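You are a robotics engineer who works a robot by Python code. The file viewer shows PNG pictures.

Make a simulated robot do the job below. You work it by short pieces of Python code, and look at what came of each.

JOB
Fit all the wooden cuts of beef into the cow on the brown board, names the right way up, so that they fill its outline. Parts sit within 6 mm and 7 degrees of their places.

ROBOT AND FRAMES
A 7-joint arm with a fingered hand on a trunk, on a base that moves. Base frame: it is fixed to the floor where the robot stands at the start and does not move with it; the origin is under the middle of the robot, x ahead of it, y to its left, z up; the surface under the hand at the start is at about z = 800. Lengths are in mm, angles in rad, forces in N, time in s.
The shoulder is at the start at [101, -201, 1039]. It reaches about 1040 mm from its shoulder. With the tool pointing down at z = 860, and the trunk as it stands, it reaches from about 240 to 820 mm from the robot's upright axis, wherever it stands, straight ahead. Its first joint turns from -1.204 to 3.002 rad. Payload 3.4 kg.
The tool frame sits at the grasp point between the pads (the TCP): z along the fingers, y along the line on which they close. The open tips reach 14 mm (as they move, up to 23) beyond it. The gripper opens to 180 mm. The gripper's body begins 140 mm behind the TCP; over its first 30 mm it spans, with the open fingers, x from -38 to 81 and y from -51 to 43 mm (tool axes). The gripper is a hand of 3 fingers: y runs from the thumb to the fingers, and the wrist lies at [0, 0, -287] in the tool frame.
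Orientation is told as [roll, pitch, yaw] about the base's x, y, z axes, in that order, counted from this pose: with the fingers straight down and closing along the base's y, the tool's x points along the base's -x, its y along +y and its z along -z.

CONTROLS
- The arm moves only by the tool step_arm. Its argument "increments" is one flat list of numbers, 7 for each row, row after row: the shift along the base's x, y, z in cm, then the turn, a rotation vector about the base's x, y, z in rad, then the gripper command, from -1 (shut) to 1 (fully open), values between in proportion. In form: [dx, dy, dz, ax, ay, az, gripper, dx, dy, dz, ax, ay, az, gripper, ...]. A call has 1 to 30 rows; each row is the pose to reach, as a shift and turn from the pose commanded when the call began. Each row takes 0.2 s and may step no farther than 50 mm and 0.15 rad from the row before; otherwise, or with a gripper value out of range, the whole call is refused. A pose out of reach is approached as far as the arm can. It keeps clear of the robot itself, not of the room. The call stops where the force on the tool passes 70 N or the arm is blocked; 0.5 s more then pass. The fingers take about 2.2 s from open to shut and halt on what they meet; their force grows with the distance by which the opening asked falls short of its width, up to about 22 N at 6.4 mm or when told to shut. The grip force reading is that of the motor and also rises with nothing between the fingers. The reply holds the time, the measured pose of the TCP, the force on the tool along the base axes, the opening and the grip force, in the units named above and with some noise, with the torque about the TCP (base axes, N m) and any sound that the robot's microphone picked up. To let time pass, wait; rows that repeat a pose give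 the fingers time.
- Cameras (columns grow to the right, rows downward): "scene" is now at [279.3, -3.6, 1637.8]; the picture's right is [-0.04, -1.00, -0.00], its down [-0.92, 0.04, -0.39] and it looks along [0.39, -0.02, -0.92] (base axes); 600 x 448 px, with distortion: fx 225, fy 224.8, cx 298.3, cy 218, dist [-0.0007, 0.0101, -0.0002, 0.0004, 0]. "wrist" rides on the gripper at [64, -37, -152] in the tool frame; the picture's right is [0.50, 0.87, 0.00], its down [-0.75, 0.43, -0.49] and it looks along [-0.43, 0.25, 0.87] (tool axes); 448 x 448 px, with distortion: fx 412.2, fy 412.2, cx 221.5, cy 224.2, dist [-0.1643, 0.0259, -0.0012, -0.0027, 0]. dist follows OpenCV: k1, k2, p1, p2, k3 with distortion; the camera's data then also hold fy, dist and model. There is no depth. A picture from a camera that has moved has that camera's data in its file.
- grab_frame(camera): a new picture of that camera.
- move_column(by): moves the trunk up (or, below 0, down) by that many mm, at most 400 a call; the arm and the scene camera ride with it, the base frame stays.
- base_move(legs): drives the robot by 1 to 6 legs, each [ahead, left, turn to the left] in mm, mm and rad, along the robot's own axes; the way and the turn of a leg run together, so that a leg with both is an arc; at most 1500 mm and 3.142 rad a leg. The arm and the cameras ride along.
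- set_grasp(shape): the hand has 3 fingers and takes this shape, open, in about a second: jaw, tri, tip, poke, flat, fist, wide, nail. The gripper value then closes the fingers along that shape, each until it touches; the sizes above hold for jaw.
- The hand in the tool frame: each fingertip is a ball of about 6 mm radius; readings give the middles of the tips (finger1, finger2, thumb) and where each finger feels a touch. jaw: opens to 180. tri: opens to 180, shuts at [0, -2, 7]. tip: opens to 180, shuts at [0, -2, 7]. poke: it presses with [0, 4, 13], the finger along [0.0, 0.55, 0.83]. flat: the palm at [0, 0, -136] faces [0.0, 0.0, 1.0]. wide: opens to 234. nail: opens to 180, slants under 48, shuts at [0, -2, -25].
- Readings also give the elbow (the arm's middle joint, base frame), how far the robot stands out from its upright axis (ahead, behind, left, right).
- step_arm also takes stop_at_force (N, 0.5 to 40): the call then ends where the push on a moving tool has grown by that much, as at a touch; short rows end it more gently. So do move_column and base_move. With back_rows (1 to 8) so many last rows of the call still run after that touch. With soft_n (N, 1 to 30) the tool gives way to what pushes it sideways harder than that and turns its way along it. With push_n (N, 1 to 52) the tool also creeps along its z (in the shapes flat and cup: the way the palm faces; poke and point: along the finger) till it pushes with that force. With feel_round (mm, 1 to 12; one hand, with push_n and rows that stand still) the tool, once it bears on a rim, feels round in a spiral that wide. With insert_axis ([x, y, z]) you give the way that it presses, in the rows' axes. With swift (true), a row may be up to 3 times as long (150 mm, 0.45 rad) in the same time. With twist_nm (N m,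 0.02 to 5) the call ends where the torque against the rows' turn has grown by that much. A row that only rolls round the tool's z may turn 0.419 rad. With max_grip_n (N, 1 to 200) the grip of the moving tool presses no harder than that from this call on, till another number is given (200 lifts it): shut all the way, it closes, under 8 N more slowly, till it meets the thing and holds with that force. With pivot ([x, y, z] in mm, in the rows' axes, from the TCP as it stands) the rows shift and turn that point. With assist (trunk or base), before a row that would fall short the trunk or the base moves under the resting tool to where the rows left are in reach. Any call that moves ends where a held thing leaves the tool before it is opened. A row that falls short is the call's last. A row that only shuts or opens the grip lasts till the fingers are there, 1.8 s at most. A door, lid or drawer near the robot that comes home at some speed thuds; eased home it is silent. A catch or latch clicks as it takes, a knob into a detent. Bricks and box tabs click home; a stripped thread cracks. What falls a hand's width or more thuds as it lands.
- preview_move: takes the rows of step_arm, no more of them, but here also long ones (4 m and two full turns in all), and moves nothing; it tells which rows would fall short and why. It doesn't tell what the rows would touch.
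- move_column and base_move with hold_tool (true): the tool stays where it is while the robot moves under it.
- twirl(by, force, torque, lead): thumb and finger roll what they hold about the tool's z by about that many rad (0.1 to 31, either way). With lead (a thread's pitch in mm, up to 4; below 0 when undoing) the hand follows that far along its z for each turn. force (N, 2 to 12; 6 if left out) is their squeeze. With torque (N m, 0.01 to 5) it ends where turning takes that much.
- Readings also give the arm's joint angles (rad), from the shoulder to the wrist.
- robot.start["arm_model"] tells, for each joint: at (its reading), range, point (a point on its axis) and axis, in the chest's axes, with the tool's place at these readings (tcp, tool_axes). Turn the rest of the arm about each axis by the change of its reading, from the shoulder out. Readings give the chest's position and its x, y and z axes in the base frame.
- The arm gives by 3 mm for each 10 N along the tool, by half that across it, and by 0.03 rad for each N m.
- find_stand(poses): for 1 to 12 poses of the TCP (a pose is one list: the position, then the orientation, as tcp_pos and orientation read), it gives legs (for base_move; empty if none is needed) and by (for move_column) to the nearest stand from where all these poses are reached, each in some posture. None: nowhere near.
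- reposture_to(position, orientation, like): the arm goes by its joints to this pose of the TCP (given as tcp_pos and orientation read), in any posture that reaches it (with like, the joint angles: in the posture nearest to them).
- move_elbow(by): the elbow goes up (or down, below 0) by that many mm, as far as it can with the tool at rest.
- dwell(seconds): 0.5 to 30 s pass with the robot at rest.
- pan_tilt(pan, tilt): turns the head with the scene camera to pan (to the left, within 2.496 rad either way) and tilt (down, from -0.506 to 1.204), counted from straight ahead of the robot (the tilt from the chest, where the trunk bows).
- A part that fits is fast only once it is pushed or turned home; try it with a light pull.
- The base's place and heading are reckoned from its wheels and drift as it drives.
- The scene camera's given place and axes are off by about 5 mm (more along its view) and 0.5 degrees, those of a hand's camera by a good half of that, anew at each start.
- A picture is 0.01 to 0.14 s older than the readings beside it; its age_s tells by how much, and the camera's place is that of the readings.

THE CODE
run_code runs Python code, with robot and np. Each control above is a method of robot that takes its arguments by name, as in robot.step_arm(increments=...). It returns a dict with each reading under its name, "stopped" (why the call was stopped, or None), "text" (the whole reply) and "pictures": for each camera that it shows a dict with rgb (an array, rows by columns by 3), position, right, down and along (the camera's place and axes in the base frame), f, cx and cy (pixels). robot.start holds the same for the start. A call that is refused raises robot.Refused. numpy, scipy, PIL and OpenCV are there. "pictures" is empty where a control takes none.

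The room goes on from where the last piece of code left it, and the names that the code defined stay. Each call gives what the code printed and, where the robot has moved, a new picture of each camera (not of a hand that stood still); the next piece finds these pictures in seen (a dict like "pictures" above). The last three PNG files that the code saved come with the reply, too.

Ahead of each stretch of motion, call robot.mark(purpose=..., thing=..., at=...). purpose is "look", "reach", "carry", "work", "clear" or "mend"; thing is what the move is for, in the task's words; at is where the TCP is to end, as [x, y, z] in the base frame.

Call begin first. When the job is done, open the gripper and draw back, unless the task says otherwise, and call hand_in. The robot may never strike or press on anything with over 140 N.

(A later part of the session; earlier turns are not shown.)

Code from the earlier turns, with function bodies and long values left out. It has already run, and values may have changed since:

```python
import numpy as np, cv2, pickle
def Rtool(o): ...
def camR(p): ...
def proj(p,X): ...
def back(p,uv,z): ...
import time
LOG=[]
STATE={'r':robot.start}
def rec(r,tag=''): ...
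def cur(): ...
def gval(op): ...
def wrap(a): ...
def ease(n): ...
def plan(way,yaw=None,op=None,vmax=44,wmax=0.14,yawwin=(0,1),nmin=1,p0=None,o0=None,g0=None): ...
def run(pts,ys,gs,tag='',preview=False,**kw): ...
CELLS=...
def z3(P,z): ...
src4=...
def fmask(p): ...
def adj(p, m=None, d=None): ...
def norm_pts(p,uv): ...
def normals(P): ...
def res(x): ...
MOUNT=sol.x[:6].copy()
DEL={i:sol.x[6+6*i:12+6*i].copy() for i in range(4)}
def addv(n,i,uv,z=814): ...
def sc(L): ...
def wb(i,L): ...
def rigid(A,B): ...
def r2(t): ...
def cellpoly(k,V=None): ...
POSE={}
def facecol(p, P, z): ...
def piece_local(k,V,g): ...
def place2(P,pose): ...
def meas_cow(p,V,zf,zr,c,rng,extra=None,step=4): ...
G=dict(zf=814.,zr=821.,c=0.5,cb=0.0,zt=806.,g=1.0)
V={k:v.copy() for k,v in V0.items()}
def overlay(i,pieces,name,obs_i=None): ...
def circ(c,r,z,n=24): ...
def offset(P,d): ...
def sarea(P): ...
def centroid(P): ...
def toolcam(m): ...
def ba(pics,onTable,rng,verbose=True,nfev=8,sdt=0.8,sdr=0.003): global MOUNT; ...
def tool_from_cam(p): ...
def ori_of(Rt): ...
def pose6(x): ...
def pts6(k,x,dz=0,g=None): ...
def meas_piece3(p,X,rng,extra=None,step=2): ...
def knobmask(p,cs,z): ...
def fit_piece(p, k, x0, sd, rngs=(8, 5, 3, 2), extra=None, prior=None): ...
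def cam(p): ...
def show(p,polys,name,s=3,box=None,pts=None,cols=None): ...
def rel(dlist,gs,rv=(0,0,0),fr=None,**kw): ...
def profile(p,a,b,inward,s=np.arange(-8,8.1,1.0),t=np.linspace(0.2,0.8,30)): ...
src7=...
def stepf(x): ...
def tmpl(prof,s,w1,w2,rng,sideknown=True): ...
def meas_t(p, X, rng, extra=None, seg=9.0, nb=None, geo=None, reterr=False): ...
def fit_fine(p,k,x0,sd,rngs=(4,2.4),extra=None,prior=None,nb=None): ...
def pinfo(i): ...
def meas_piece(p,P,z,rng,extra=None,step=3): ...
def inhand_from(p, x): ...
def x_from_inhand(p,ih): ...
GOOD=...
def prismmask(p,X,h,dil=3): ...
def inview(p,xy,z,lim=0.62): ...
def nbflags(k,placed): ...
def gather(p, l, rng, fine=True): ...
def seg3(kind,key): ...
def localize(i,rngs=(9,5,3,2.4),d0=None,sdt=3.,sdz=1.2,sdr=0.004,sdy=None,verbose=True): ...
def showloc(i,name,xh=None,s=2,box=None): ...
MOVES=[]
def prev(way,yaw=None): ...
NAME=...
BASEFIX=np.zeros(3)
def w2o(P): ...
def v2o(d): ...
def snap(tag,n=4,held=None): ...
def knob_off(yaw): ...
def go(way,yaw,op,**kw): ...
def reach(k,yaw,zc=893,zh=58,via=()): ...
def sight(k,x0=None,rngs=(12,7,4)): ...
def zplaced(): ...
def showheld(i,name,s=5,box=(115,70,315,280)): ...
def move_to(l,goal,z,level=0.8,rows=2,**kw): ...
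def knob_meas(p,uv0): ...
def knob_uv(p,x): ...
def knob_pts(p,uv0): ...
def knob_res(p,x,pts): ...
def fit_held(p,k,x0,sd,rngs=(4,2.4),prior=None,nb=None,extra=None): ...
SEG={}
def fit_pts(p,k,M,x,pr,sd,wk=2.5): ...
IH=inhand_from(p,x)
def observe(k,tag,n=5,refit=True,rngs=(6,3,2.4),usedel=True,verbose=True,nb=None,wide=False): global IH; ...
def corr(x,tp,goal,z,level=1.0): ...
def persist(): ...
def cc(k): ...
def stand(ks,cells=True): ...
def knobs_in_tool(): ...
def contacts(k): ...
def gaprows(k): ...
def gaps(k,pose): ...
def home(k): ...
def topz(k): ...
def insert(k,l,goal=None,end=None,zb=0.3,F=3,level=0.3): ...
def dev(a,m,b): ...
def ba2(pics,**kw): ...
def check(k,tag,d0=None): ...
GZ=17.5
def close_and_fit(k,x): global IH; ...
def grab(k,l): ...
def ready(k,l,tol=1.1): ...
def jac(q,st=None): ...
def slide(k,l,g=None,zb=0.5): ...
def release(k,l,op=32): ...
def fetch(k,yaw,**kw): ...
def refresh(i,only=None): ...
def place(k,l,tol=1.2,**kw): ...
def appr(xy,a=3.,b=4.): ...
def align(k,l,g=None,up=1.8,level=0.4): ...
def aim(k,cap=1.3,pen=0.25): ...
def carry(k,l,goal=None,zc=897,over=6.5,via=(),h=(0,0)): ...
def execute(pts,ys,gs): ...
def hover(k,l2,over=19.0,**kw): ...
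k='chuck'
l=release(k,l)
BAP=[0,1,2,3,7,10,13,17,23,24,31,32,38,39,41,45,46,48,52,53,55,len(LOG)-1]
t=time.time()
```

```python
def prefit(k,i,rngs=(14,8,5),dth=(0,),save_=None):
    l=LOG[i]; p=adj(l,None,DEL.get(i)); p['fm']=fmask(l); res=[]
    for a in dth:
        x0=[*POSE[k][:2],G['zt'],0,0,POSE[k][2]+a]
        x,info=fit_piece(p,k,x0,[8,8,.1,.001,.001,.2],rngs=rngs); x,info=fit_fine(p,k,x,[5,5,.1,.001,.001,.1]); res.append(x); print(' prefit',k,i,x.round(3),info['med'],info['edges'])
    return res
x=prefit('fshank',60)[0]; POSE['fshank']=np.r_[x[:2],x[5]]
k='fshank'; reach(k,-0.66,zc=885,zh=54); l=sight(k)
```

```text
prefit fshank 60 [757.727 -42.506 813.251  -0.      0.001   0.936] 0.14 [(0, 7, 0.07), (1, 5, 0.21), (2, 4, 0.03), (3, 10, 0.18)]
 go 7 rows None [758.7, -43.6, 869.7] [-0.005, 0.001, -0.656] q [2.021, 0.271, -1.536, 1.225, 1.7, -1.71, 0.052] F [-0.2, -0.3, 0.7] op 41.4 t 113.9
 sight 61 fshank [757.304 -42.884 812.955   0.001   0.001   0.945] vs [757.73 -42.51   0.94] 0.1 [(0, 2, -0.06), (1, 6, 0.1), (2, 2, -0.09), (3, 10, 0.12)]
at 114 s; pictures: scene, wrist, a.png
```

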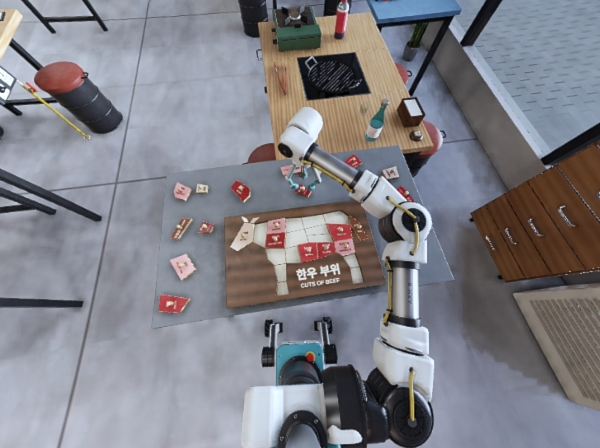

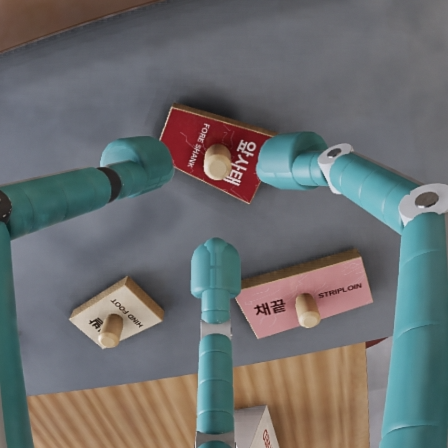

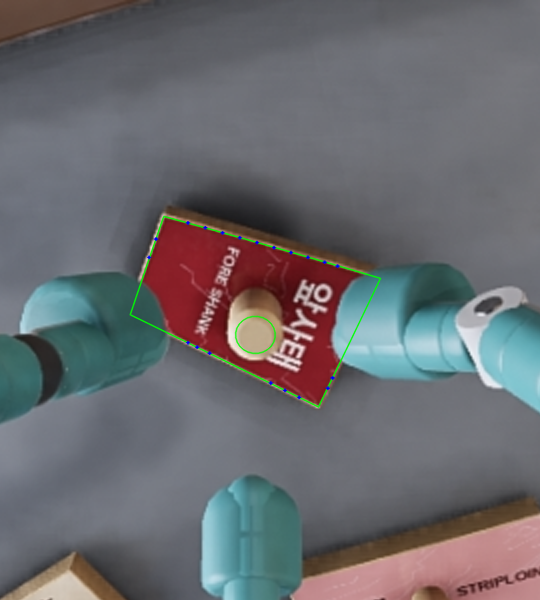

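```python
GM=cv2.dilate((fmask(LOG[33])|fmask(LOG[47])).astype(np.uint8),np.ones((3,3),np.uint8))>0
def vis(k,yaw):
    tc=toolcam(MOUNT); Rt=Rtool([0,0,yaw]); q=dict(tc); q['position']=Rt@(tc['position']-np.r_[-1.5,1,17.5]); q['right'],q['down'],q['along']=(Rt@camR(tc)).T
    P=piece_local(k,V,G['g']); N=normals(P); H=np.diag([1e-3,1e-3,1e-3]); km=knobmask(q,[(0,0)],0)
    for i in range(len(P)):
        a,b=P[i],P[(i+1)%len(P)]; L=np.linalg.norm(b-a); X=a+(b-a)*np.linspace(2/L,1-2/L,int(L/2))[:,None]; uv=np.round(proj(q,z3(X,0))).astype(int)
        ok=~(GM|km)[uv[:,1],uv[:,0]]
        if ok.sum()<3: continue
        J=np.c_[np.tile(N[i],(ok.sum(),1)),(X[ok]@np.array([N[i][1],-N[i][0]]))/30]; H+=J.T@J/np.sqrt(ok.sum())
    return np.sqrt(np.linalg.eigvalsh(np.linalg.inv(H)).max())
def fclear(k,yaw,placed):
    out=99
    for j in placed:
        if j==k: continue
        v=cc(j)-cc(k)
        for a in (-90,30,150):
            u=np.array([np.cos(yaw+np.radians(a)),np.sin(yaw+np.radians(a))]); s=np.clip(v@u,12,26); out=min(out,np.linalg.norm(v-s*u)-10.5-7)
    return out
ys=np.arange(-3.0,3.01,0.3); print('yaw     ',' '.join('%4.1f'%y for y in ys))
for k_ in ['fshank','point','ribeye','strip','tender','hfoot','hshank','rump','neck','srib','skirt','brisket','ffoot']:
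    print(k_.ljust(8),' '.join('%4.1f'%min(9.9,vis(k_,y)) for y in ys),' th',POSE[k_][2].round(2))
for k_ in ['strip','tender','skirt']: print('clr',k_[:4],' '.join('%4.0f'%fclear(k_,y,CELLS) for y in ys))
for k_ in ('strip','hfoot'): prefit(k_,61,dth=(0,np.pi))
```

```text
yaw      -3.0 -2.7 -2.4 -2.1 -1.8 -1.5 -1.2 -0.9 -0.6 -0.3 -0.0  0.3  0.6  0.9  1.2  1.5  1.8  2.1  2.4  2.7  3.0
fshank    0.9  1.5  0.7  0.8  0.9  1.2  1.8  0.8  0.5  0.5  0.8  2.3  1.4  1.0  0.5  0.6  1.4  0.8  0.6  0.5  0.6  th 0.94
point     0.8  0.9  0.6  0.5  0.5  0.6  1.2  0.6  0.4  0.5  0.6  1.0  0.9  0.6  0.4  0.6  1.2  0.8  0.5  0.4  0.4  th 1.64
ribeye    0.5  0.7  0.5  0.4  0.4  0.6  1.1  0.8  0.4  0.4  0.6  0.9  0.5  0.4  0.4  0.4  0.7  0.8  0.4  0.4  0.4  th -2.58
strip     0.4  0.5  0.5  0.4  0.4  0.4  0.7  0.5  0.4  0.4  0.4  0.5  0.5  0.4  0.4  0.4  0.6  0.8  0.4  0.5  0.4  th -3.09
tender    0.4  0.6  0.5  0.5  0.4  0.5  1.2  0.5  0.5  0.7  0.4  0.4  0.5  0.4  0.7  0.4  0.5  0.4  0.5  0.6  0.4  th 1.98
hfoot     2.7  2.0  2.2  9.9  0.8  1.2  2.0  0.8  0.7  0.7  1.2  2.4  1.4  1.0  1.1  1.1  1.6  2.1  0.7  0.6  0.7  th -1.2
hshank    1.1  1.8  1.0  0.6  0.7  2.2  2.4  3.5  0.9  0.6  0.5  0.9  1.3  1.8  1.3  0.8  1.6  3.2  1.0  1.1  0.8  th 1.06
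rump      0.4  0.5  0.4  0.4  0.4  0.5  0.5  0.5  0.5  0.4  0.4  0.4  0.4  0.5  0.4  0.4  0.6  0.5  0.5  0.4  0.4  th -0.79
neck      0.4  0.4  0.4  0.4  0.5  0.4  0.8  0.4  0.4  0.5  0.5  0.7  0.4  0.4  0.5  0.7  0.4  0.4  0.4  0.4  0.6  th 1.51
srib      0.5  0.6  0.4  0.4  0.4  0.4  0.6  0.6  0.4  0.4  0.4  0.7  0.4  0.4  0.4  0.3  0.6  0.5  0.4  0.4  0.4  th -1.13
skirt     0.4  0.5  0.5  0.6  0.5  0.5  0.9  0.5  0.8  0.5  0.4  0.4  0.5  0.5  0.6  0.4  0.5  0.5  0.6  0.5  0.4  th 1.14
brisket   0.7  0.7  0.5  0.5  0.5  0.5  0.9  0.4  0.4  0.4  0.4  0.6  0.5  0.4  0.4  0.5  1.0  0.6  0.5  0.4  0.4  th -0.48
ffoot     1.6  9.9  4.2  6.0  0.7  1.3  1.9  2.9  2.4  9.9  9.9  5.2  2.6  1.3  3.4  3.1  4.9  4.6  2.9  1.1  1.1  th -1.71
clr stri    1    8   15   13    5   -1   -3    1    8   16   13    5   -1   -3    1    8   16   13    5   -1   -3
clr tend   -2    2   -3   -2   -1   -7   -8   -2    2   -3   -2   -1   -7   -8   -2    2   -3   -1   -1   -7   -8
clr skir    3   -4   -9   -6    1    5    3    3   -4   -9   -6    1    5    3    3   -4   -9   -6    2    5    3
 prefit strip 61 [866.053   0.687 813.707  -0.     -0.002  -3.085] 0.08 [(0, 16, -0.01), (1, 7, -0.32), (2, 11, 0.0), (3, 7, -0.48)]
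 prefit strip 61 [865.91    2.348 813.484  -0.001  -0.      0.102] 0.65 [(0, 12, -0.11), (1, 7, -0.0), (2, 9, 0.07), (3, 7, -0.55)]
 prefit hfoot 61 [ 866.309 -131.236  813.548   -0.002   -0.002   -1.2  ] 0.33 [(0, 3, -0.32), (1, 9, -0.33), (2, 6, -0.29), (3, 6, -0.39)]
 prefit hfoot 61 [ 867.235 -131.861  813.504   -0.002   -0.002    1.964] 0.36 [(0, 5, -0.12), (1, 6, -0.68), (2, 4, -0.21), (3, 9, -0.5)]
at 114 s; pictures: none, as the robot has not moved
```

```python
for k_ in ('strip','hfoot'):
    x=prefit(k_,61)[0]; POSE[k_]=np.r_[x[:2],x[5]]
def grab(k,l,turn=0.):
    x=l['x']; d=np.r_[x[:2]-knob_off(ori_of(l['Rt'])[2]+turn),x[2]+GZ-0.0]-l['tp']; dd=v2o(d)
    if turn==0: r=rel([dd*[.7,.7,.3],dd*[1,1,.72],dd*[1,1,.95],dd],[gval(38),gval(33),gval(29),gval(27)])
    else:
        n=int(abs(turn)/0.135)+3; u=np.r_[ease(n-1),1]; zz=ease(n)**1.6
        r=rel([dd*[a,a,b] for a,b in zip(u,zz)],[gval(40-11*b) for b in zz],(0,0,turn),u)
    if r['stopped'] or abs(r['contact_force'][2])>3: raise RuntimeError(r['text'])
    return close_and_fit(k,x)
KN=np.array([-1.0,0.3]); SEG.update(fshank=6.,hfoot=6.,ffoot=6.,hshank=6.)
l2=grab(k,l,turn=1.05); STATE['bias']=(2.0,0.5); l=hover(k,l2); showheld(len(LOG)-1,'w1.png',s=3,box=(130,80,300,280))
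```

```text
prefit strip 61 [866.053   0.687 813.707  -0.     -0.002  -3.085] 0.08 [(0, 16, -0.01), (1, 7, -0.32), (2, 11, 0.0), (3, 7, -0.48)]
 prefit hfoot 61 [ 866.309 -131.236  813.548   -0.002   -0.002   -1.2  ] 0.33 [(0, 3, -0.32), (1, 9, -0.33), (2, 6, -0.29), (3, 6, -0.39)]
 grab None [756.1, -41.8, 828.2] op 8.3 grip 8.1 F [-0.4, -0.8, 0.5] [[9.2, 4.6, 7.1], [-10.4, 5.8, 6.9], [-0.1, -8.6, 6.9]] t 117.6
 gripped 62 knob in tool [-2.6   2.26 15.87] moved [-0.337  5.155  1.213 -0.001 -0.003  0.021] 0.21 0.12 [(0, 2, -0.05), (1, 3, 0.17), (2, 7, -0.25), (3, 4, 0.23)]
 aim [0. 0.] 0.0 {'wall': 0.55}
 go 13 rows None [415.7, 51.8, 877.3] [-0.002, 0.003, -0.575] q [2.203, 0.374, -1.482, 2.297, 1.97, -1.513, 0.932] F [0.1, 0.3, -0.3] op 8.4 t 120.8
 inhand change [0.55 0.33 0.18] [-0.031 -0.012 -0.017] 0.14 0.13 [(0, 2, -0.04), (1, 4, 0.17), (2, 7, -0.12), (3, 6, 0.2)] sd [0.1042 0.0398 0.2019 0.002 ]
 loc 63 d [0.47 0.99 0.55] [-0.0006  0.0025 -0.0002] sd [0.1  0.1  0.22] {'in': (92, 0.06), 'base': (68, 0.11), 'rimfar': (57, 0.13), 'rim': (28, 0.15), 'brd': (18, 0.1), 'pl': (67, 0.21)}
 >> piece-cell [-3.29  0.71] bottom over floor 32.63 tilt [-0.034 -0.002] th -0.0122 tool [-0.003  0.005 -0.577] in tool [-2.9  2.8 15.7]
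 hover err [-3.3  -2.49] offset [0.  3.2]
at 121 s; pictures: scene, wrist, w.png, w1.png
```

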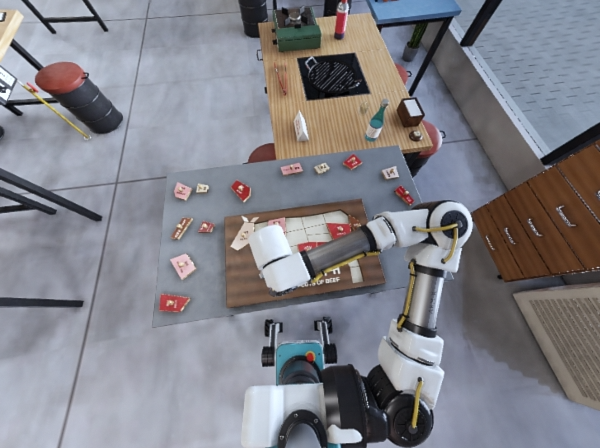

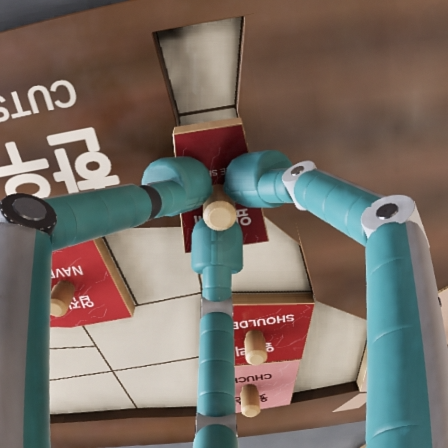

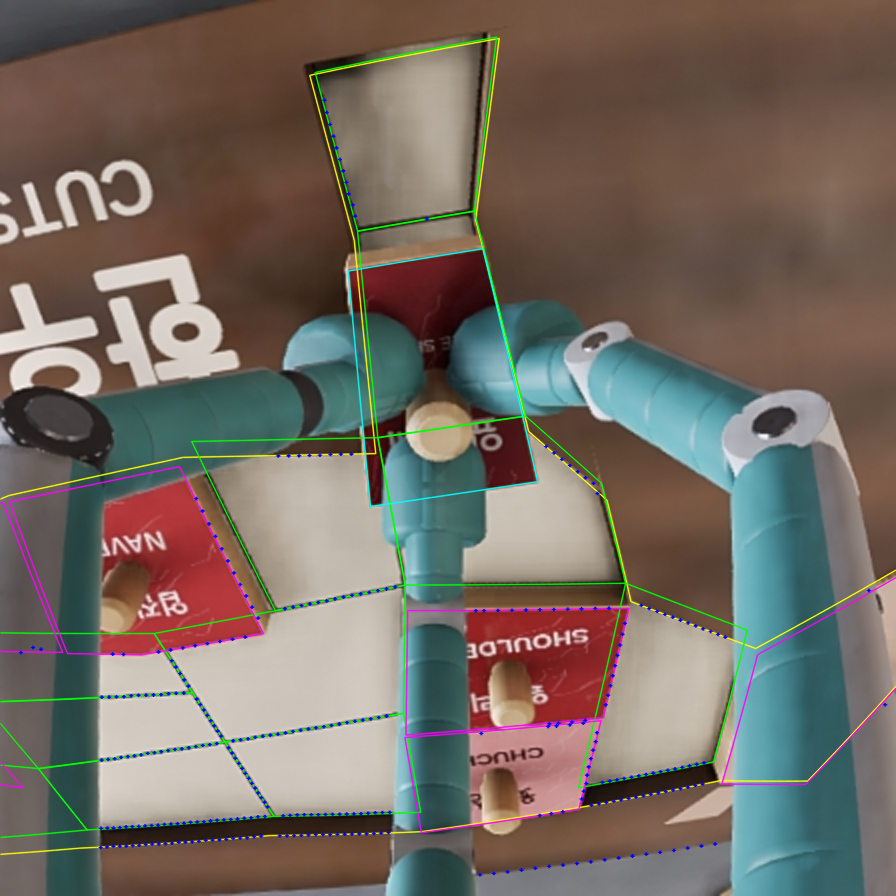

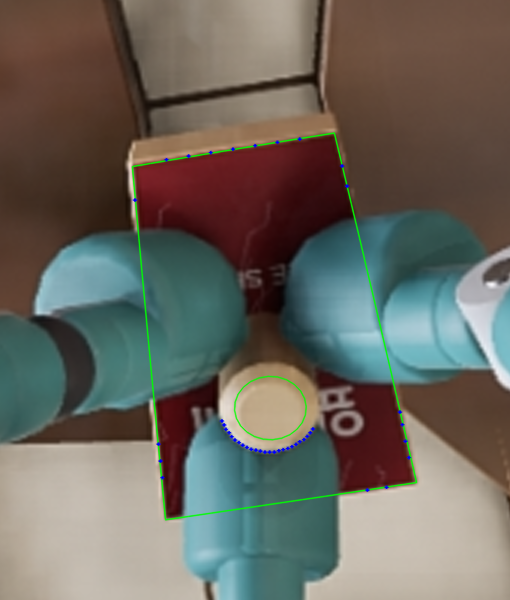

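```python
i=len(LOG)-1; p=adj(LOG[i],None,DEL[i])
V['L2']=back(p,[(np.array([309,66])+.5)/2-.5],G['zf'])[0][:2]; V['L1']=back(p,[(np.array([488,34])+.5)/2-.5],G['zf'])[0][:2]
exec(src4[src4.index('def measure'):src4.index('def norm_pts')].replace('side[j]<115','side[j]<85').replace('abs(g[j-9]-g[j+9])>25','abs(g[j-9]-g[j+9])>0.2*side[j]+4'))
GOOD|={'fshank','strip','hfoot'}; POSE['fshank']=np.r_[LOG[61]['x'][:2],LOG[61]['x'][5]]
BAP=[0,1,2,3,7,10,13,17,23,24,31,32,38,39,41,45,46,48,52,53,55,60,61,i]
D=ba2(BAP,sdt=1.5,regather=[0,1,48,52,60,i],verbose=False); D=ba2(BAP,sdt=1.5,regather=[0,48,52,60,61,i])
l=LOG[i]; p=adj(l,None,DEL[i]); p['fm']=fmask(l); x0=x_from_inhand(p,IH); xh,info=fit_held(p,k,x0,[1,1,1,.03,.03,.05]); print(xh-x0,pinfo(info)); IH=inhand_from(p,xh); l['held']=(k,IH); l['x']=xh; l['tp'],l['Rt']=tool_from_cam(p); print(xh[:2]-cc(k))
showloc(i,'w.png',xh,s=4,box=(130,5,330,290))
```

```text
BA n 8772 {np.str_('base'): 0.14, np.str_('brd'): 0.13, np.str_('in'): 0.05, np.str_('pl'): 0.12, np.str_('rim'): 0.12, np.str_('rimfar'): 0.12, np.str_('top'): 0.09} mount [ 2.287  -1.694  -6.3243  0.003   0.0045  0.0048] [0.2999 0.2918 0.3092 0.0007 0.0008 0.0009]
{'zf': 818.26, 'zr': 827.95, 'c': -0.03, 'cb': -0.48, 'zt': 813.34, 'g': 1.16, 'cf': 0.07, 'hp': 12.09} [0.4  0.4  0.04 0.04 0.4  0.01 0.07 0.05]
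moved verts {'L1': 0.52}
placed {'head': [0.09, -1.07, -0.19], 'knuckle': [0.36, -0.05, 0.94], 'tail': [0.15, -0.12, 0.11], 'round': [-0.92, 0.09, 0.74], 'flank': [-0.69, 0.14, -0.06], 'navel': [0.13, -0.18, -0.96], 'shoulder': [-0.31, 0.04, 0.09], 'chuck': [-1.16, -0.41, 0.12]}
[ 0.02596955  0.00080889 -0.04902272 -0.00171943  0.00133001 -0.00450583] {'n': 19, 'med': 0.05, 'kn': 25, 'kmed': 0.13, 'edges': [(0, 2, -0.02), (1, 4, 0.07), (2, 7, -0.02), (3, 6, 0.05)], 'sd': array([0.0968, 0.0407, 0.1954, 0.0044, 0.0034, 0.0021])}
[-3.21671399  0.54957453]
at 121 s; pictures: w.png
```

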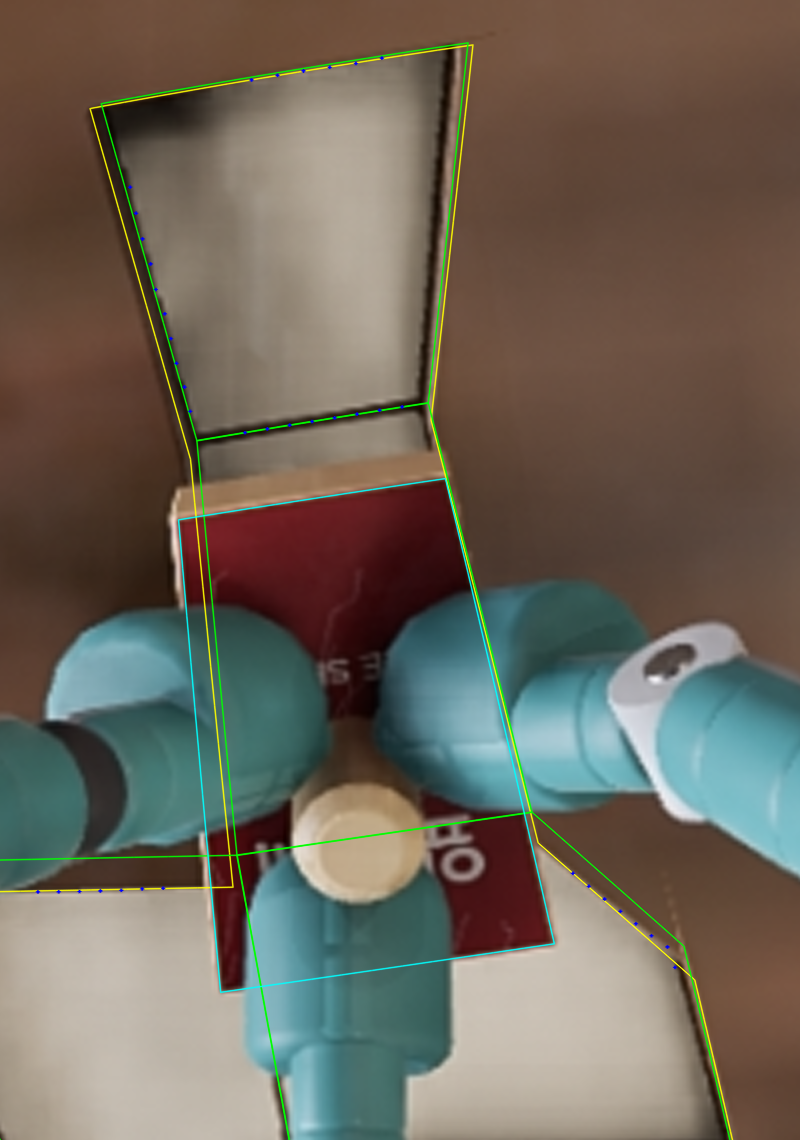

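```python
V['L1']=back(p,[(np.array([452,47])+.5)/4-.5+[130,5]],G['zf'])[0][:2]
def needs_loop(d,l):
    J=jac(l['q']); dq=np.linalg.pinv(np.diag([1,1,1,300,300,300.])@J)@np.r_[v2o(np.r_[d[:2],0]),0,0,0]
    return min(dq[1],dq[3])<-0.003
def align(k,l,g=None,up=1.8,level=0.4):
    g=aim(k) if g is None else g; d,rv=corr(l['x'],l['tp'],g,min(topz(k)+up,l['x'][2]-G['hp']),level if np.linalg.norm(l['x'][3:5])>0.05 else 0); dd=v2o(d)
    if d[2]<-8:
        h=v2o(np.r_[appr(g,2,2.5),0])*needs_loop(d,l); ds=[dd*[1,1,0.2]+h,dd*[1,1,.65]+h*0.3,dd] if h.any() else [dd*[.85,.85,0.4],dd]
    else: ds=[dd]
    r=rel(ds,[-1]*len(ds),v2o(rv)); MOVES.append((len(LOG)-1,d,rv)); print(' align',len(ds),d.round(2),rv.round(4),r['stopped'],'F',r['contact_force'],'t',r['time_s'])
    l=observe(k,k+'_low'); print(' gaps',gaps(k,np.r_[l['x'][:2],l['x'][5]]),'off aim',(l['x'][:2]-g[:2]).round(2)); return l
g=np.r_[cc(k)+[3,0.25],0]; print(gaps(k,g)); l=align(k,l,g)
```

```text
{'wall': 0.81}
 align 3 [  6.21   0.06 -20.84] [0.     0.     0.0159] None F [-0.2, -0.3, 0.2] t 121.9
 inhand change [ 0.11 -0.03 -0.01] [-0.    -0.004 -0.005] 0.07 0.07 [(0, 2, -0.03), (1, 4, 0.06), (2, 7, -0.03), (3, 6, 0.08)] sd [0.0929 0.0386 0.1881 0.002 ]
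 loc 64 d [0.49 0.59 0.41] [-0.0033  0.0001 -0.0004] sd [0.07 0.07 0.17] {'in': (94, 0.06), 'base': (63, 0.12), 'rimfar': (53, 0.08), 'rim': (29, 0.11), 'brd': (2, 0.1), 'pl': (57, 0.14)}
 >> piece-cell [4.5  2.07] bottom over floor 10.99 tilt [-0.033 -0.003] th -0.0058 tool [-0.003  0.009 -0.561] in tool [-2.8  2.7 15.7]
 gaps {'wall': -0.71} off aim [1.5  1.82]
at 122 s; pictures: scene, wrist
```

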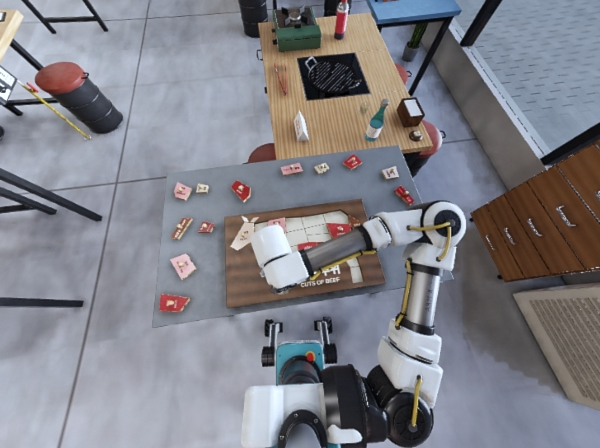

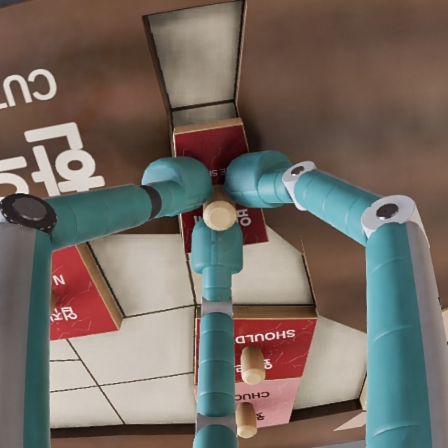

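```python
g=np.r_[cc(k)+[3.5,0.3],0]; l=align(k,l,g,up=1.3)
if min(gaps(k,np.r_[l['x'][:2],l['x'][5]]).values())>0.1: l=insert(k,l,goal=np.r_[cc(k)+[l['x'][0]-cc(k)[0],0.3],0],end=np.r_[cc(k)+[0.3,0.0],0],zb=-0.2,level=0)
```

```text
align 1 [-1.03 -1.39 -0.  ] [0.     0.     0.0058] None F [-0.3, 0.0, 0.6] t 122.5
 inhand change [-0.02 -0.13  0.18] [ 0.015  0.012 -0.008] 0.13 0.17 [(0, 2, 0.01), (1, 5, -0.15), (2, 7, 0.04), (3, 6, -0.21)] sd [0.0967 0.0429 0.191  0.0022]
 loc 65 d [ 0.67 -0.81 -0.09] [-0.0003 -0.0015  0.0004] sd [0.1  0.07 0.18] {'in': (92, 0.06), 'base': (65, 0.12), 'rimfar': (53, 0.12), 'rim': (31, 0.15), 'pl': (57, 0.15)}
 >> piece-cell [3.53 0.74] bottom over floor 9.9 tilt [-0.026  0.001] th -0.0051 tool [-0.006 -0.002 -0.553] in tool [-2.8  2.6 15.5]
 gaps {'wall': 0.42} off aim [0.03 0.44]
 insert [  0.01  -0.14 -10.1 ] [ 0.     -0.      0.0051]  F [0.8, -1.2, 0.3] T [-0.06, -0.03, 0.01] op 8.8 5.9 t 123.7
 inhand change [ 0.01 -0.36  0.03] [ 0.007 -0.009  0.007] 0.06 0.08 [(0, 2, -0.03), (1, 5, 0.01), (2, 7, 0.03), (3, 7, -0.02)] sd [0.0944 0.0378 0.1879 0.0021]
 loc 66 d [0.47 0.14 0.09] [ 0.0012 -0.0005 -0.0001] sd [0.12 0.07 0.18] {'in': (93, 0.08), 'base': (63, 0.12), 'rimfar': (17, 0.09), 'rim': (33, 0.15), 'pl': (57, 0.11)}
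 >> piece-cell [0.75 0.33] bottom over floor -0.13 tilt [-0.017 -0.006] th 0.0003 tool [-0.005  0.    -0.554] in tool [-3.   2.3 15.5]
 gaps {'wall': 0.38} off home [0.45 0.33]
at 124 s; pictures: scene, wrist, w1.png
```

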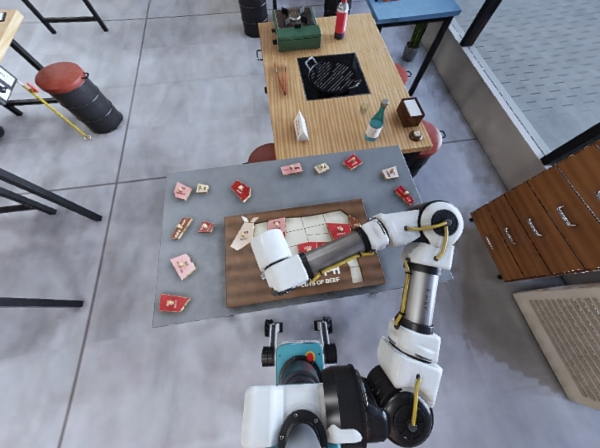

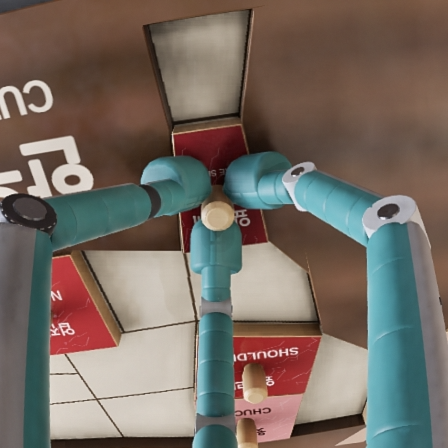

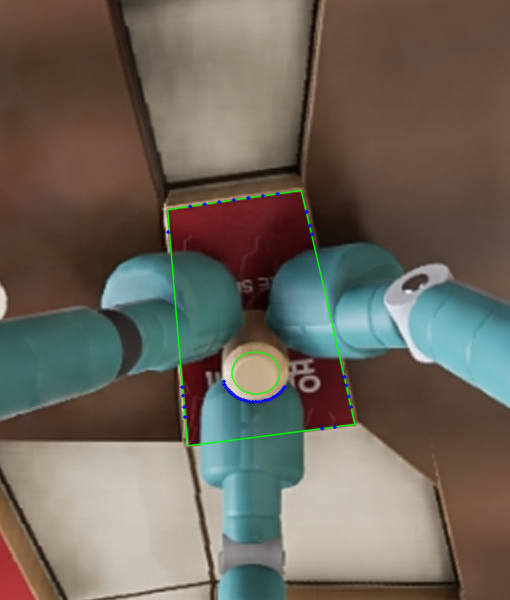

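```python
l=release(k,l); STATE['bias']=(1.0,-0.5)
k='tender'; l=fetch(k,-0.3)
```

```text
release None [419.2, 52.1, 867.2] F [0.4, -0.2, -0.1] op 34.1 None t 126.1
 loc 67 d [0.82 0.29 0.94] [-0.0004 -0.0016  0.0001] sd [0.1  0.08 0.19] {'in': (100, 0.07), 'base': (69, 0.15), 'rimfar': (60, 0.09), 'rim': (36, 0.15), 'brd': (17, 0.18), 'pl': (83, 0.25)}
 == placed fshank [0.56 0.12] 0.003 0.1 [(0, 5, 0.08), (1, 7, 0.03), (2, 4, 0.08), (3, 6, 0.02)] free fit z 0.14 tilt [0.001 0.009] {'wall': 0.47}
 go 16 rows None [718.0, -460.7, 866.6] [0.002, 0.002, -0.292] q [2.054, 0.93, -1.576, 1.299, 1.641, -1.754, -0.904] F [1.0, 0.4, -0.4] op 40.0 t 129.8
 sight 68 tender [ 719.682 -461.398  813.114   -0.001    0.001    1.978] vs [ 717.81 -462.01    1.98] 0.07 [(0, 12, -0.06), (1, 6, 0.03), (2, 17, -0.08), (3, 3, 0.05)]
 grab None [717.9, -463.2, 828.6] op 12.5 grip 5.0 F [-0.2, -0.7, -0.5] [[8.0, 6.2, 6.8], [-11.1, 6.2, 7.5], [-0.3, -11.3, 5.7]] t 132.6
 gripped 69 knob in tool [-2.34  0.55 15.8 ] moved [ 0.434 -1.763  0.909 -0.006  0.003 -0.015] 0.07 0.08 [(0, 11, -0.04), (1, 3, 0.02), (2, 4, -0.09), (3, 5, 0.04)]
 aim [0.   0.89] 0.0 {'round': 1.3}
 go 20 rows None [576.1, -82.0, 878.4] [-0.002, -0.001, -2.253] q [2.203, 0.648, -1.618, 2.028, 1.894, -1.599, 2.059] F [-0.2, 0.2, -1.7] op 11.8 t 137.1
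 inhand change [0.08 0.71 1.15] [-0.006  0.001 -0.001] 0.13 0.14 [(0, 12, -1.13), (1, 3, -0.01), (2, 5, -0.16), (3, 5, 0.09)] sd [0.0585 0.1    0.2511 0.0021]
 loc 70 d [1.44 2.23 0.33] [ 0.0003  0.0004 -0.0011] sd [0.04 0.04 0.09] {'in': (49, 0.07), 'base': (66, 0.16), 'rimfar': (28, 0.39), 'rim': (11, 0.88), 'brd': (56, 0.86), 'pl': (126, 0.3)}
 >> piece-cell [0.85 5.49] bottom over floor 34.72 tilt [0.002 0.008] th 0.0018 tool [-0.001  0.    -2.253] in tool [-1.7  0.2 14.7]
 hover err [-0.49  1.69] offset [1.3 2.9]
at 137 s; pictures: scene, wrist, b.png, a.png, w.png
```

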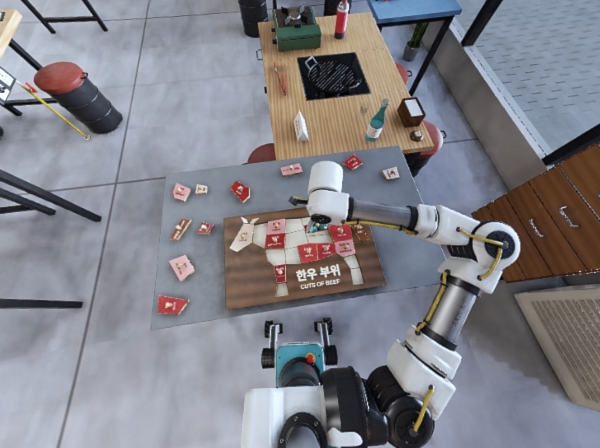

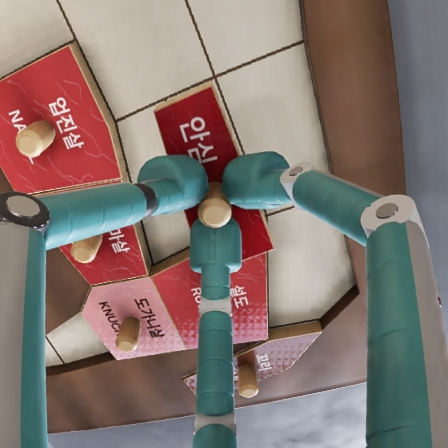

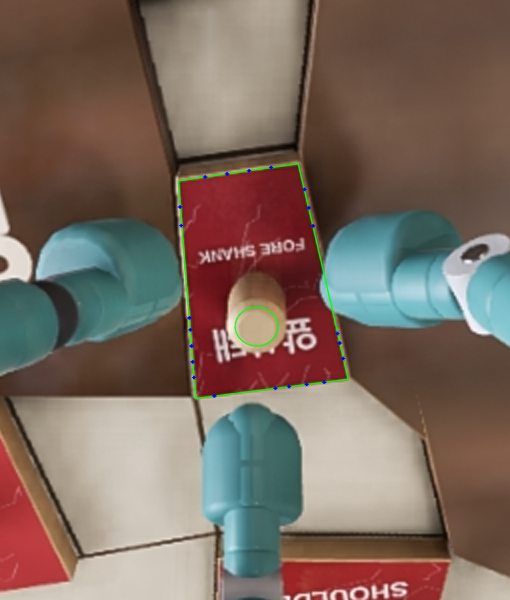

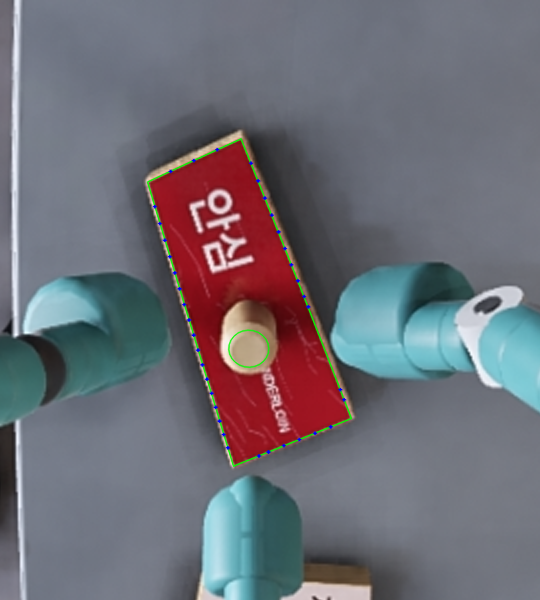

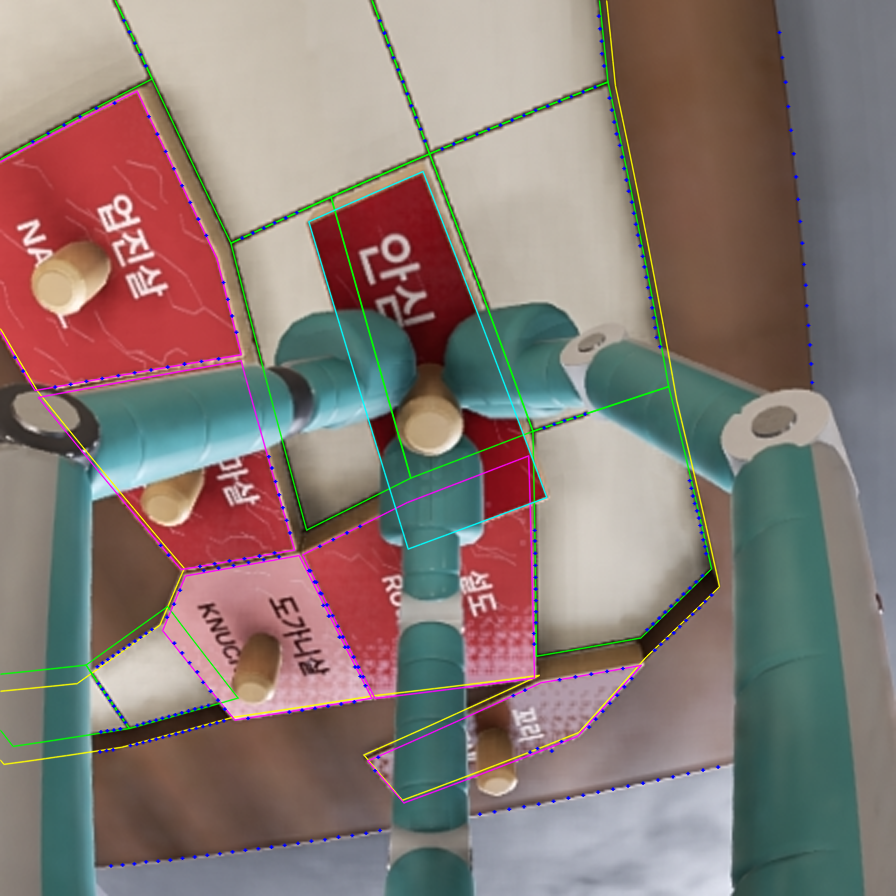

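```python
i=len(LOG)-1; showheld(i,'w1.png',s=5,box=(140,70,290,290))
l=LOG[i]; p=adj(l,None,DEL[i]); X=pts6(k,l['x']); N=normals(X)
print(profile(p,X[0],X[1],-N[0],t=np.linspace(0.05,0.35,30)).round(0).astype(int).T)
```

```text
[[112 112 112 111 111 110 104 113 145 160 170 186 173 108  72 120 181]
 [ 18  17  17  17  18  19  21  46  97 129 148 170 159  95  59 107 170]
 [ 24  24  24  24  24  24  22  38  78 103 125 150 144  82  46  95 157]]
at 137 s; pictures: w1.png
```

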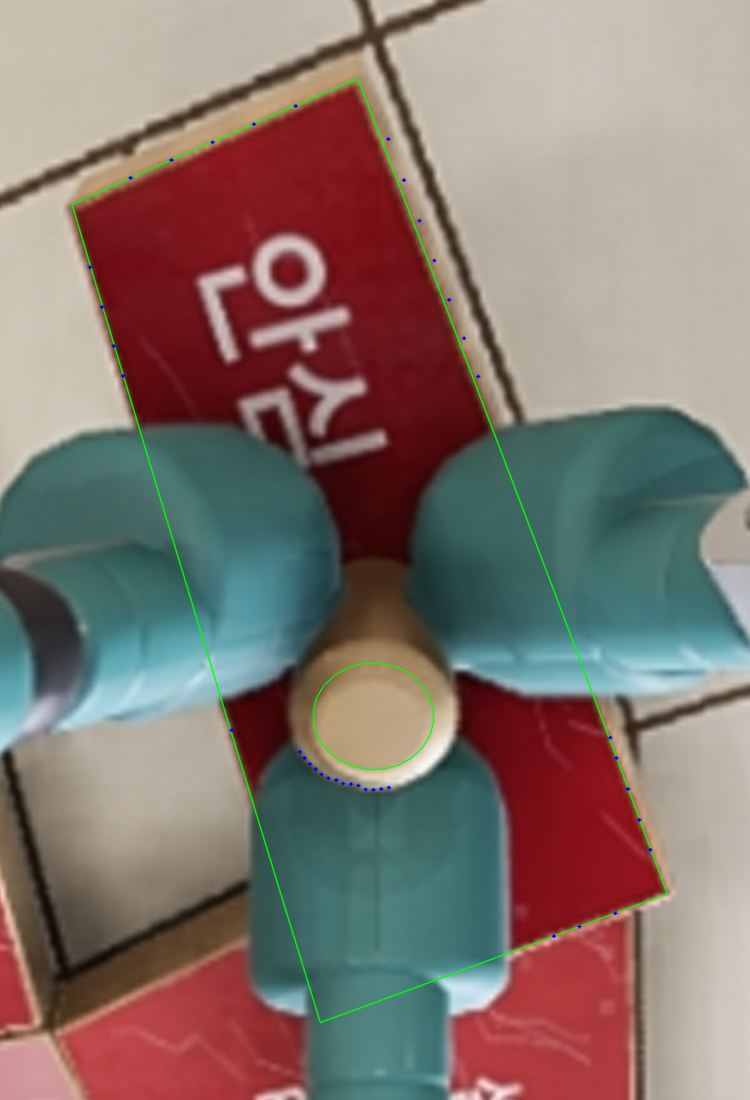

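```python
s7=src7[src7.index('def meas_t'):src7.index('def fit_fine')]
s7=s7.replace("if nb is not None and nb[i]:","if (nb is not None and nb[i]) or (col[1]<0.62*col[0]):").replace("if d is None: continue","if d is None or err/len(s)>250: continue")
exec(s7)
p['fm']=fmask(l); x0=x_from_inhand(p,LOG[i-1]['held'][1]); xh,info=fit_held(p,k,x0,[1,1,1,.03,.03,.05]); print((xh-x0).round(3),pinfo(info)); IH=inhand_from(p,xh); l['held']=(k,IH); l['x']=xh; print(xh[:2]-cc(k))
assert info['med']<0.15
l=place(k,l)
```

```text
[-0.051  0.001 -0.05  -0.011 -0.     0.004] {'n': 25, 'med': 0.07, 'kn': 15, 'kmed': 0.15, 'edges': [(0, 12, -0.08), (1, 3, 0.02), (2, 5, -0.06), (3, 5, 0.04)], 'sd': array([0.0484, 0.0793, 0.1897, 0.0027, 0.006 , 0.0016])}
[0.71827009 4.78095948]
 refresh {'flank': ([-0.68, 0.19, -0.11], [0.02, 0.05], 11), 'navel': ([0.16, -0.27, -1.09], [0.03, -0.09], 25), 'round': ([-0.95, -0.04, 0.52], [-0.03, -0.13], 21)}
 align 2 [ -0.62  -4.09 -19.63] [ 0.     -0.     -0.0066] None F [0.1, 0.1, -0.4] t 138.0
 inhand change [ 0.01 -0.01  0.11] [-0.     0.001 -0.   ] 0.07 0.08 [(0, 12, -0.07), (1, 3, 0.04), (2, 5, -0.07), (3, 5, 0.04)] sd [0.049  0.0781 0.1883 0.0016]
 loc 71 d [ 0.42 -0.22  0.38] [ 0.0017 -0.0001 -0.001 ] sd [0.03 0.03 0.08] {'in': (50, 0.07), 'base': (64, 0.17), 'rimfar': (26, 0.42), 'rim': (8, 0.75), 'brd': (44, 0.86), 'pl': (101, 0.19)}
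 >> piece-cell [-0.11  0.43] bottom over floor 15.02 tilt [-0.002  0.009] th -0.0028 tool [-0.003  0.    -2.263] in tool [-2.4  0.5 15.7]
 gaps {'round': 1.07} off aim [-0.11 -0.23]
 insert [  0.21   0.26 -15.22] [ 0.     -0.      0.0028]  F [0.8, -0.2, 0.9] T [0.0, 0.03, 0.02] op 11.8 7.8 t 139.2
 inhand change [ 0.04 -0.02  0.1 ] [ 0.002 -0.004 -0.001] 0.05 0.12 [(0, 12, -0.08), (1, 3, -0.01), (2, 5, -0.05), (3, 5, 0.02)] sd [0.0487 0.0772 0.1871 0.0016]
 loc 72 d [-0.38  1.76  0.88] [ 0.0004  0.003  -0.0011] sd [0.03 0.04 0.07] {'in': (44, 0.1), 'base': (56, 0.24), 'rimfar': (22, 0.39), 'rim': (5, 0.76), 'brd': (41, 0.42), 'pl': (104, 0.18)}
 >> piece-cell [-0.18  0.97] bottom over floor 0.0 tilt [0.001 0.005] th -0.0032 tool [-0.004 -0.    -2.262] in tool [-2.4  0.6 15.6]
 gaps {'round': 1.6} off home [-0.18  0.97]
at 139 s; pictures: scene, wrist, w1.png
```

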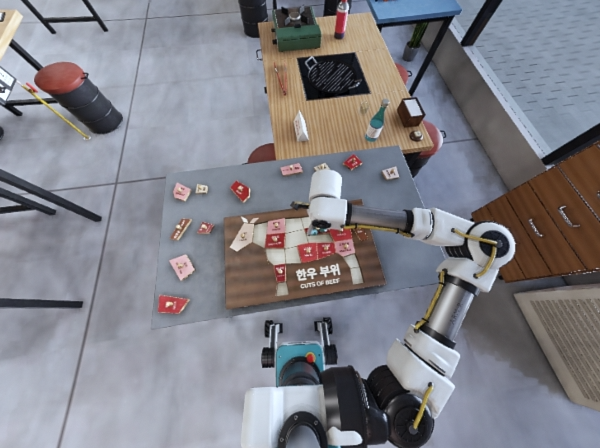

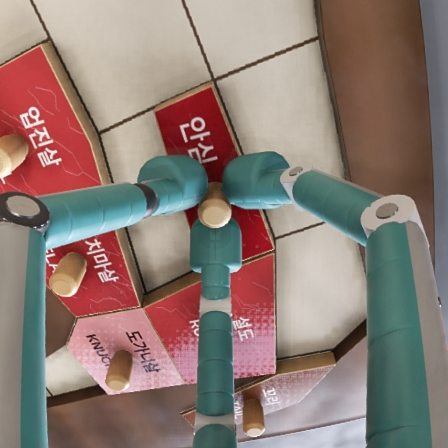

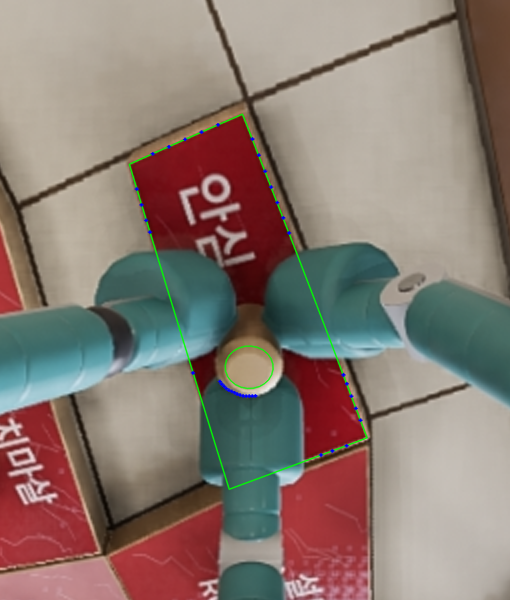

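```python
l=slide(k,l,np.r_[cc(k)+[-0.1,-0.2],0],zb=0.2)
l=release(k,l)
print(STATE['r']['stands out'],STATE['r']['robot x, y, heading'])
```

```text
move [ 0.14 -1.17  0.2 ] [-0.     -0.      0.0032] None F [-1.6, 0.6, 2.8] op 11.9 8.4 t 139.5
 inhand change [-0.11  0.04  0.21] [-0.001 -0.    -0.   ] 0.06 0.08 [(0, 12, -0.07), (1, 3, 0.02), (2, 5, -0.06), (3, 5, 0.01)] sd [0.049  0.0774 0.187  0.0016]
 loc 73 d [-0.42  1.84  0.86] [ 0.0004  0.0028 -0.0012] sd [0.03 0.04 0.07] {'in': (44, 0.11), 'base': (55, 0.21), 'rimfar': (22, 0.42), 'rim': (5, 0.68), 'brd': (42, 0.4), 'pl': (102, 0.14)}
 >> piece-cell [-0.08  0.94] bottom over floor -0.04 tilt [0.    0.005] th -0.003 tool [-0.004  0.    -2.262] in tool [-2.4  0.5 15.4]
 gaps {'round': 1.55} off home [0.02 1.14]
 release None [577.8, -86.5, 865.9] F [1.0, -1.3, 0.5] op 37.7 None t 141.7
 loc 74 d [0.63 1.02 1.67] [ 0.002   0.0005 -0.0017] sd [0.04 0.04 0.08] {'in': (57, 0.05), 'base': (72, 0.16), 'rimfar': (30, 0.39), 'rim': (14, 1.01), 'brd': (53, 0.76), 'pl': (108, 0.16)}
 == placed tender [ 1.03 -0.2 ] 0.0 0.06 [(0, 13, 0.01), (1, 3, 0.17), (2, 10, -0.02), (3, 3, 0.09)] free fit z -0.51 tilt [0.003 0.004] {'round': 0.2}
[649.0, 256.0, 239.0, 484.0] [4.8, -0.0, 0.0]
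at 142 s; pictures: scene, wrist, b.png
```

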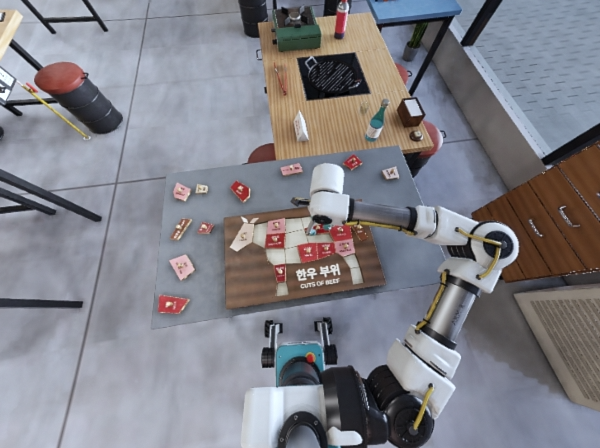

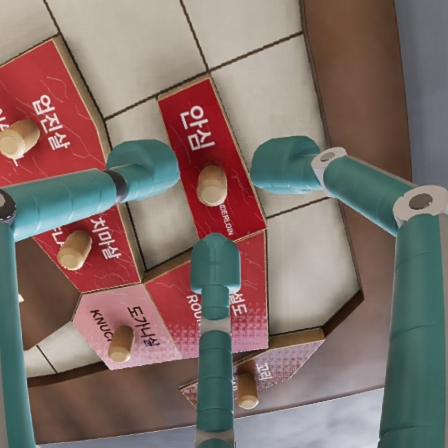

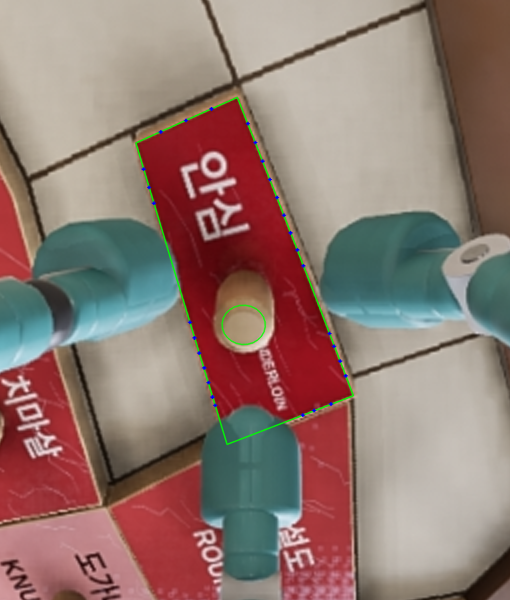

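```python
robot.mark(purpose='reach',thing='strip loin cut',at=[866.,1.,831.])
r=rel([(3,3,14),(10,10,24)],[gval(40),gval(42)])
r=rec(robot.base_move(legs=[[80,0,0]])); print(r['text'])
def rebase(tag,rngs=(25,14,8,5,3,2.4),d0=None):
    global BASEFIX
    i,l=snap(tag,4); p=localize(i,rngs=rngs,sdt=15,sdy=0.02,d0=d0); showloc(i,'w.png',s=2); return i,l
i,l=rebase('base_R')
```

```text
time_s: 143.8
tcp_pos: [668.9, -76.2, 889.9]
orientation: [-0.004, -0.004, -2.26]
contact_force: [-0.2, 0.6, 0.1]
torque: [-0.01, 0.01, 0.04]
opening: 43.7
grip_force: 0.1
shape: jaw
fingertips: [[24.2, 14.3, 7.1], [-23.8, 14.5, 6.8], [-0.8, -27.2, 7.6]]
joint angles: [2.204, 0.62, -1.606, 1.97, 1.904, -1.618, 2.044]
elbow: [492.9, -396.7, 1152.8]
trunk travel left (down, up): [-150.0, 392.0]
robot x, y, heading: [83.1, -1.3, -0.002]
stands out: [661.0, 260.0, 239.0, 469.0]
chest position: [166.9, -3.5, 1043.6]
chest axes: [[0.9608, 0.0027, -0.2772], [-0.0018, 1.0, 0.0035], [0.2772, -0.0029, 0.9608]]
head pan, tilt: [-0.042, 1.164]
 loc 75 d [ 2.53 -1.84  1.42] [ 0.0062  0.0017 -0.0037] sd [0.09 0.07 0.23] {'in': (45, 0.07), 'rim': (35, 0.1), 'rimfar': (1, 1.2), 'brd': (34, 1.64), 'pl': (120, 0.19)}
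at 144 s; pictures: scene, wrist, w.png
```

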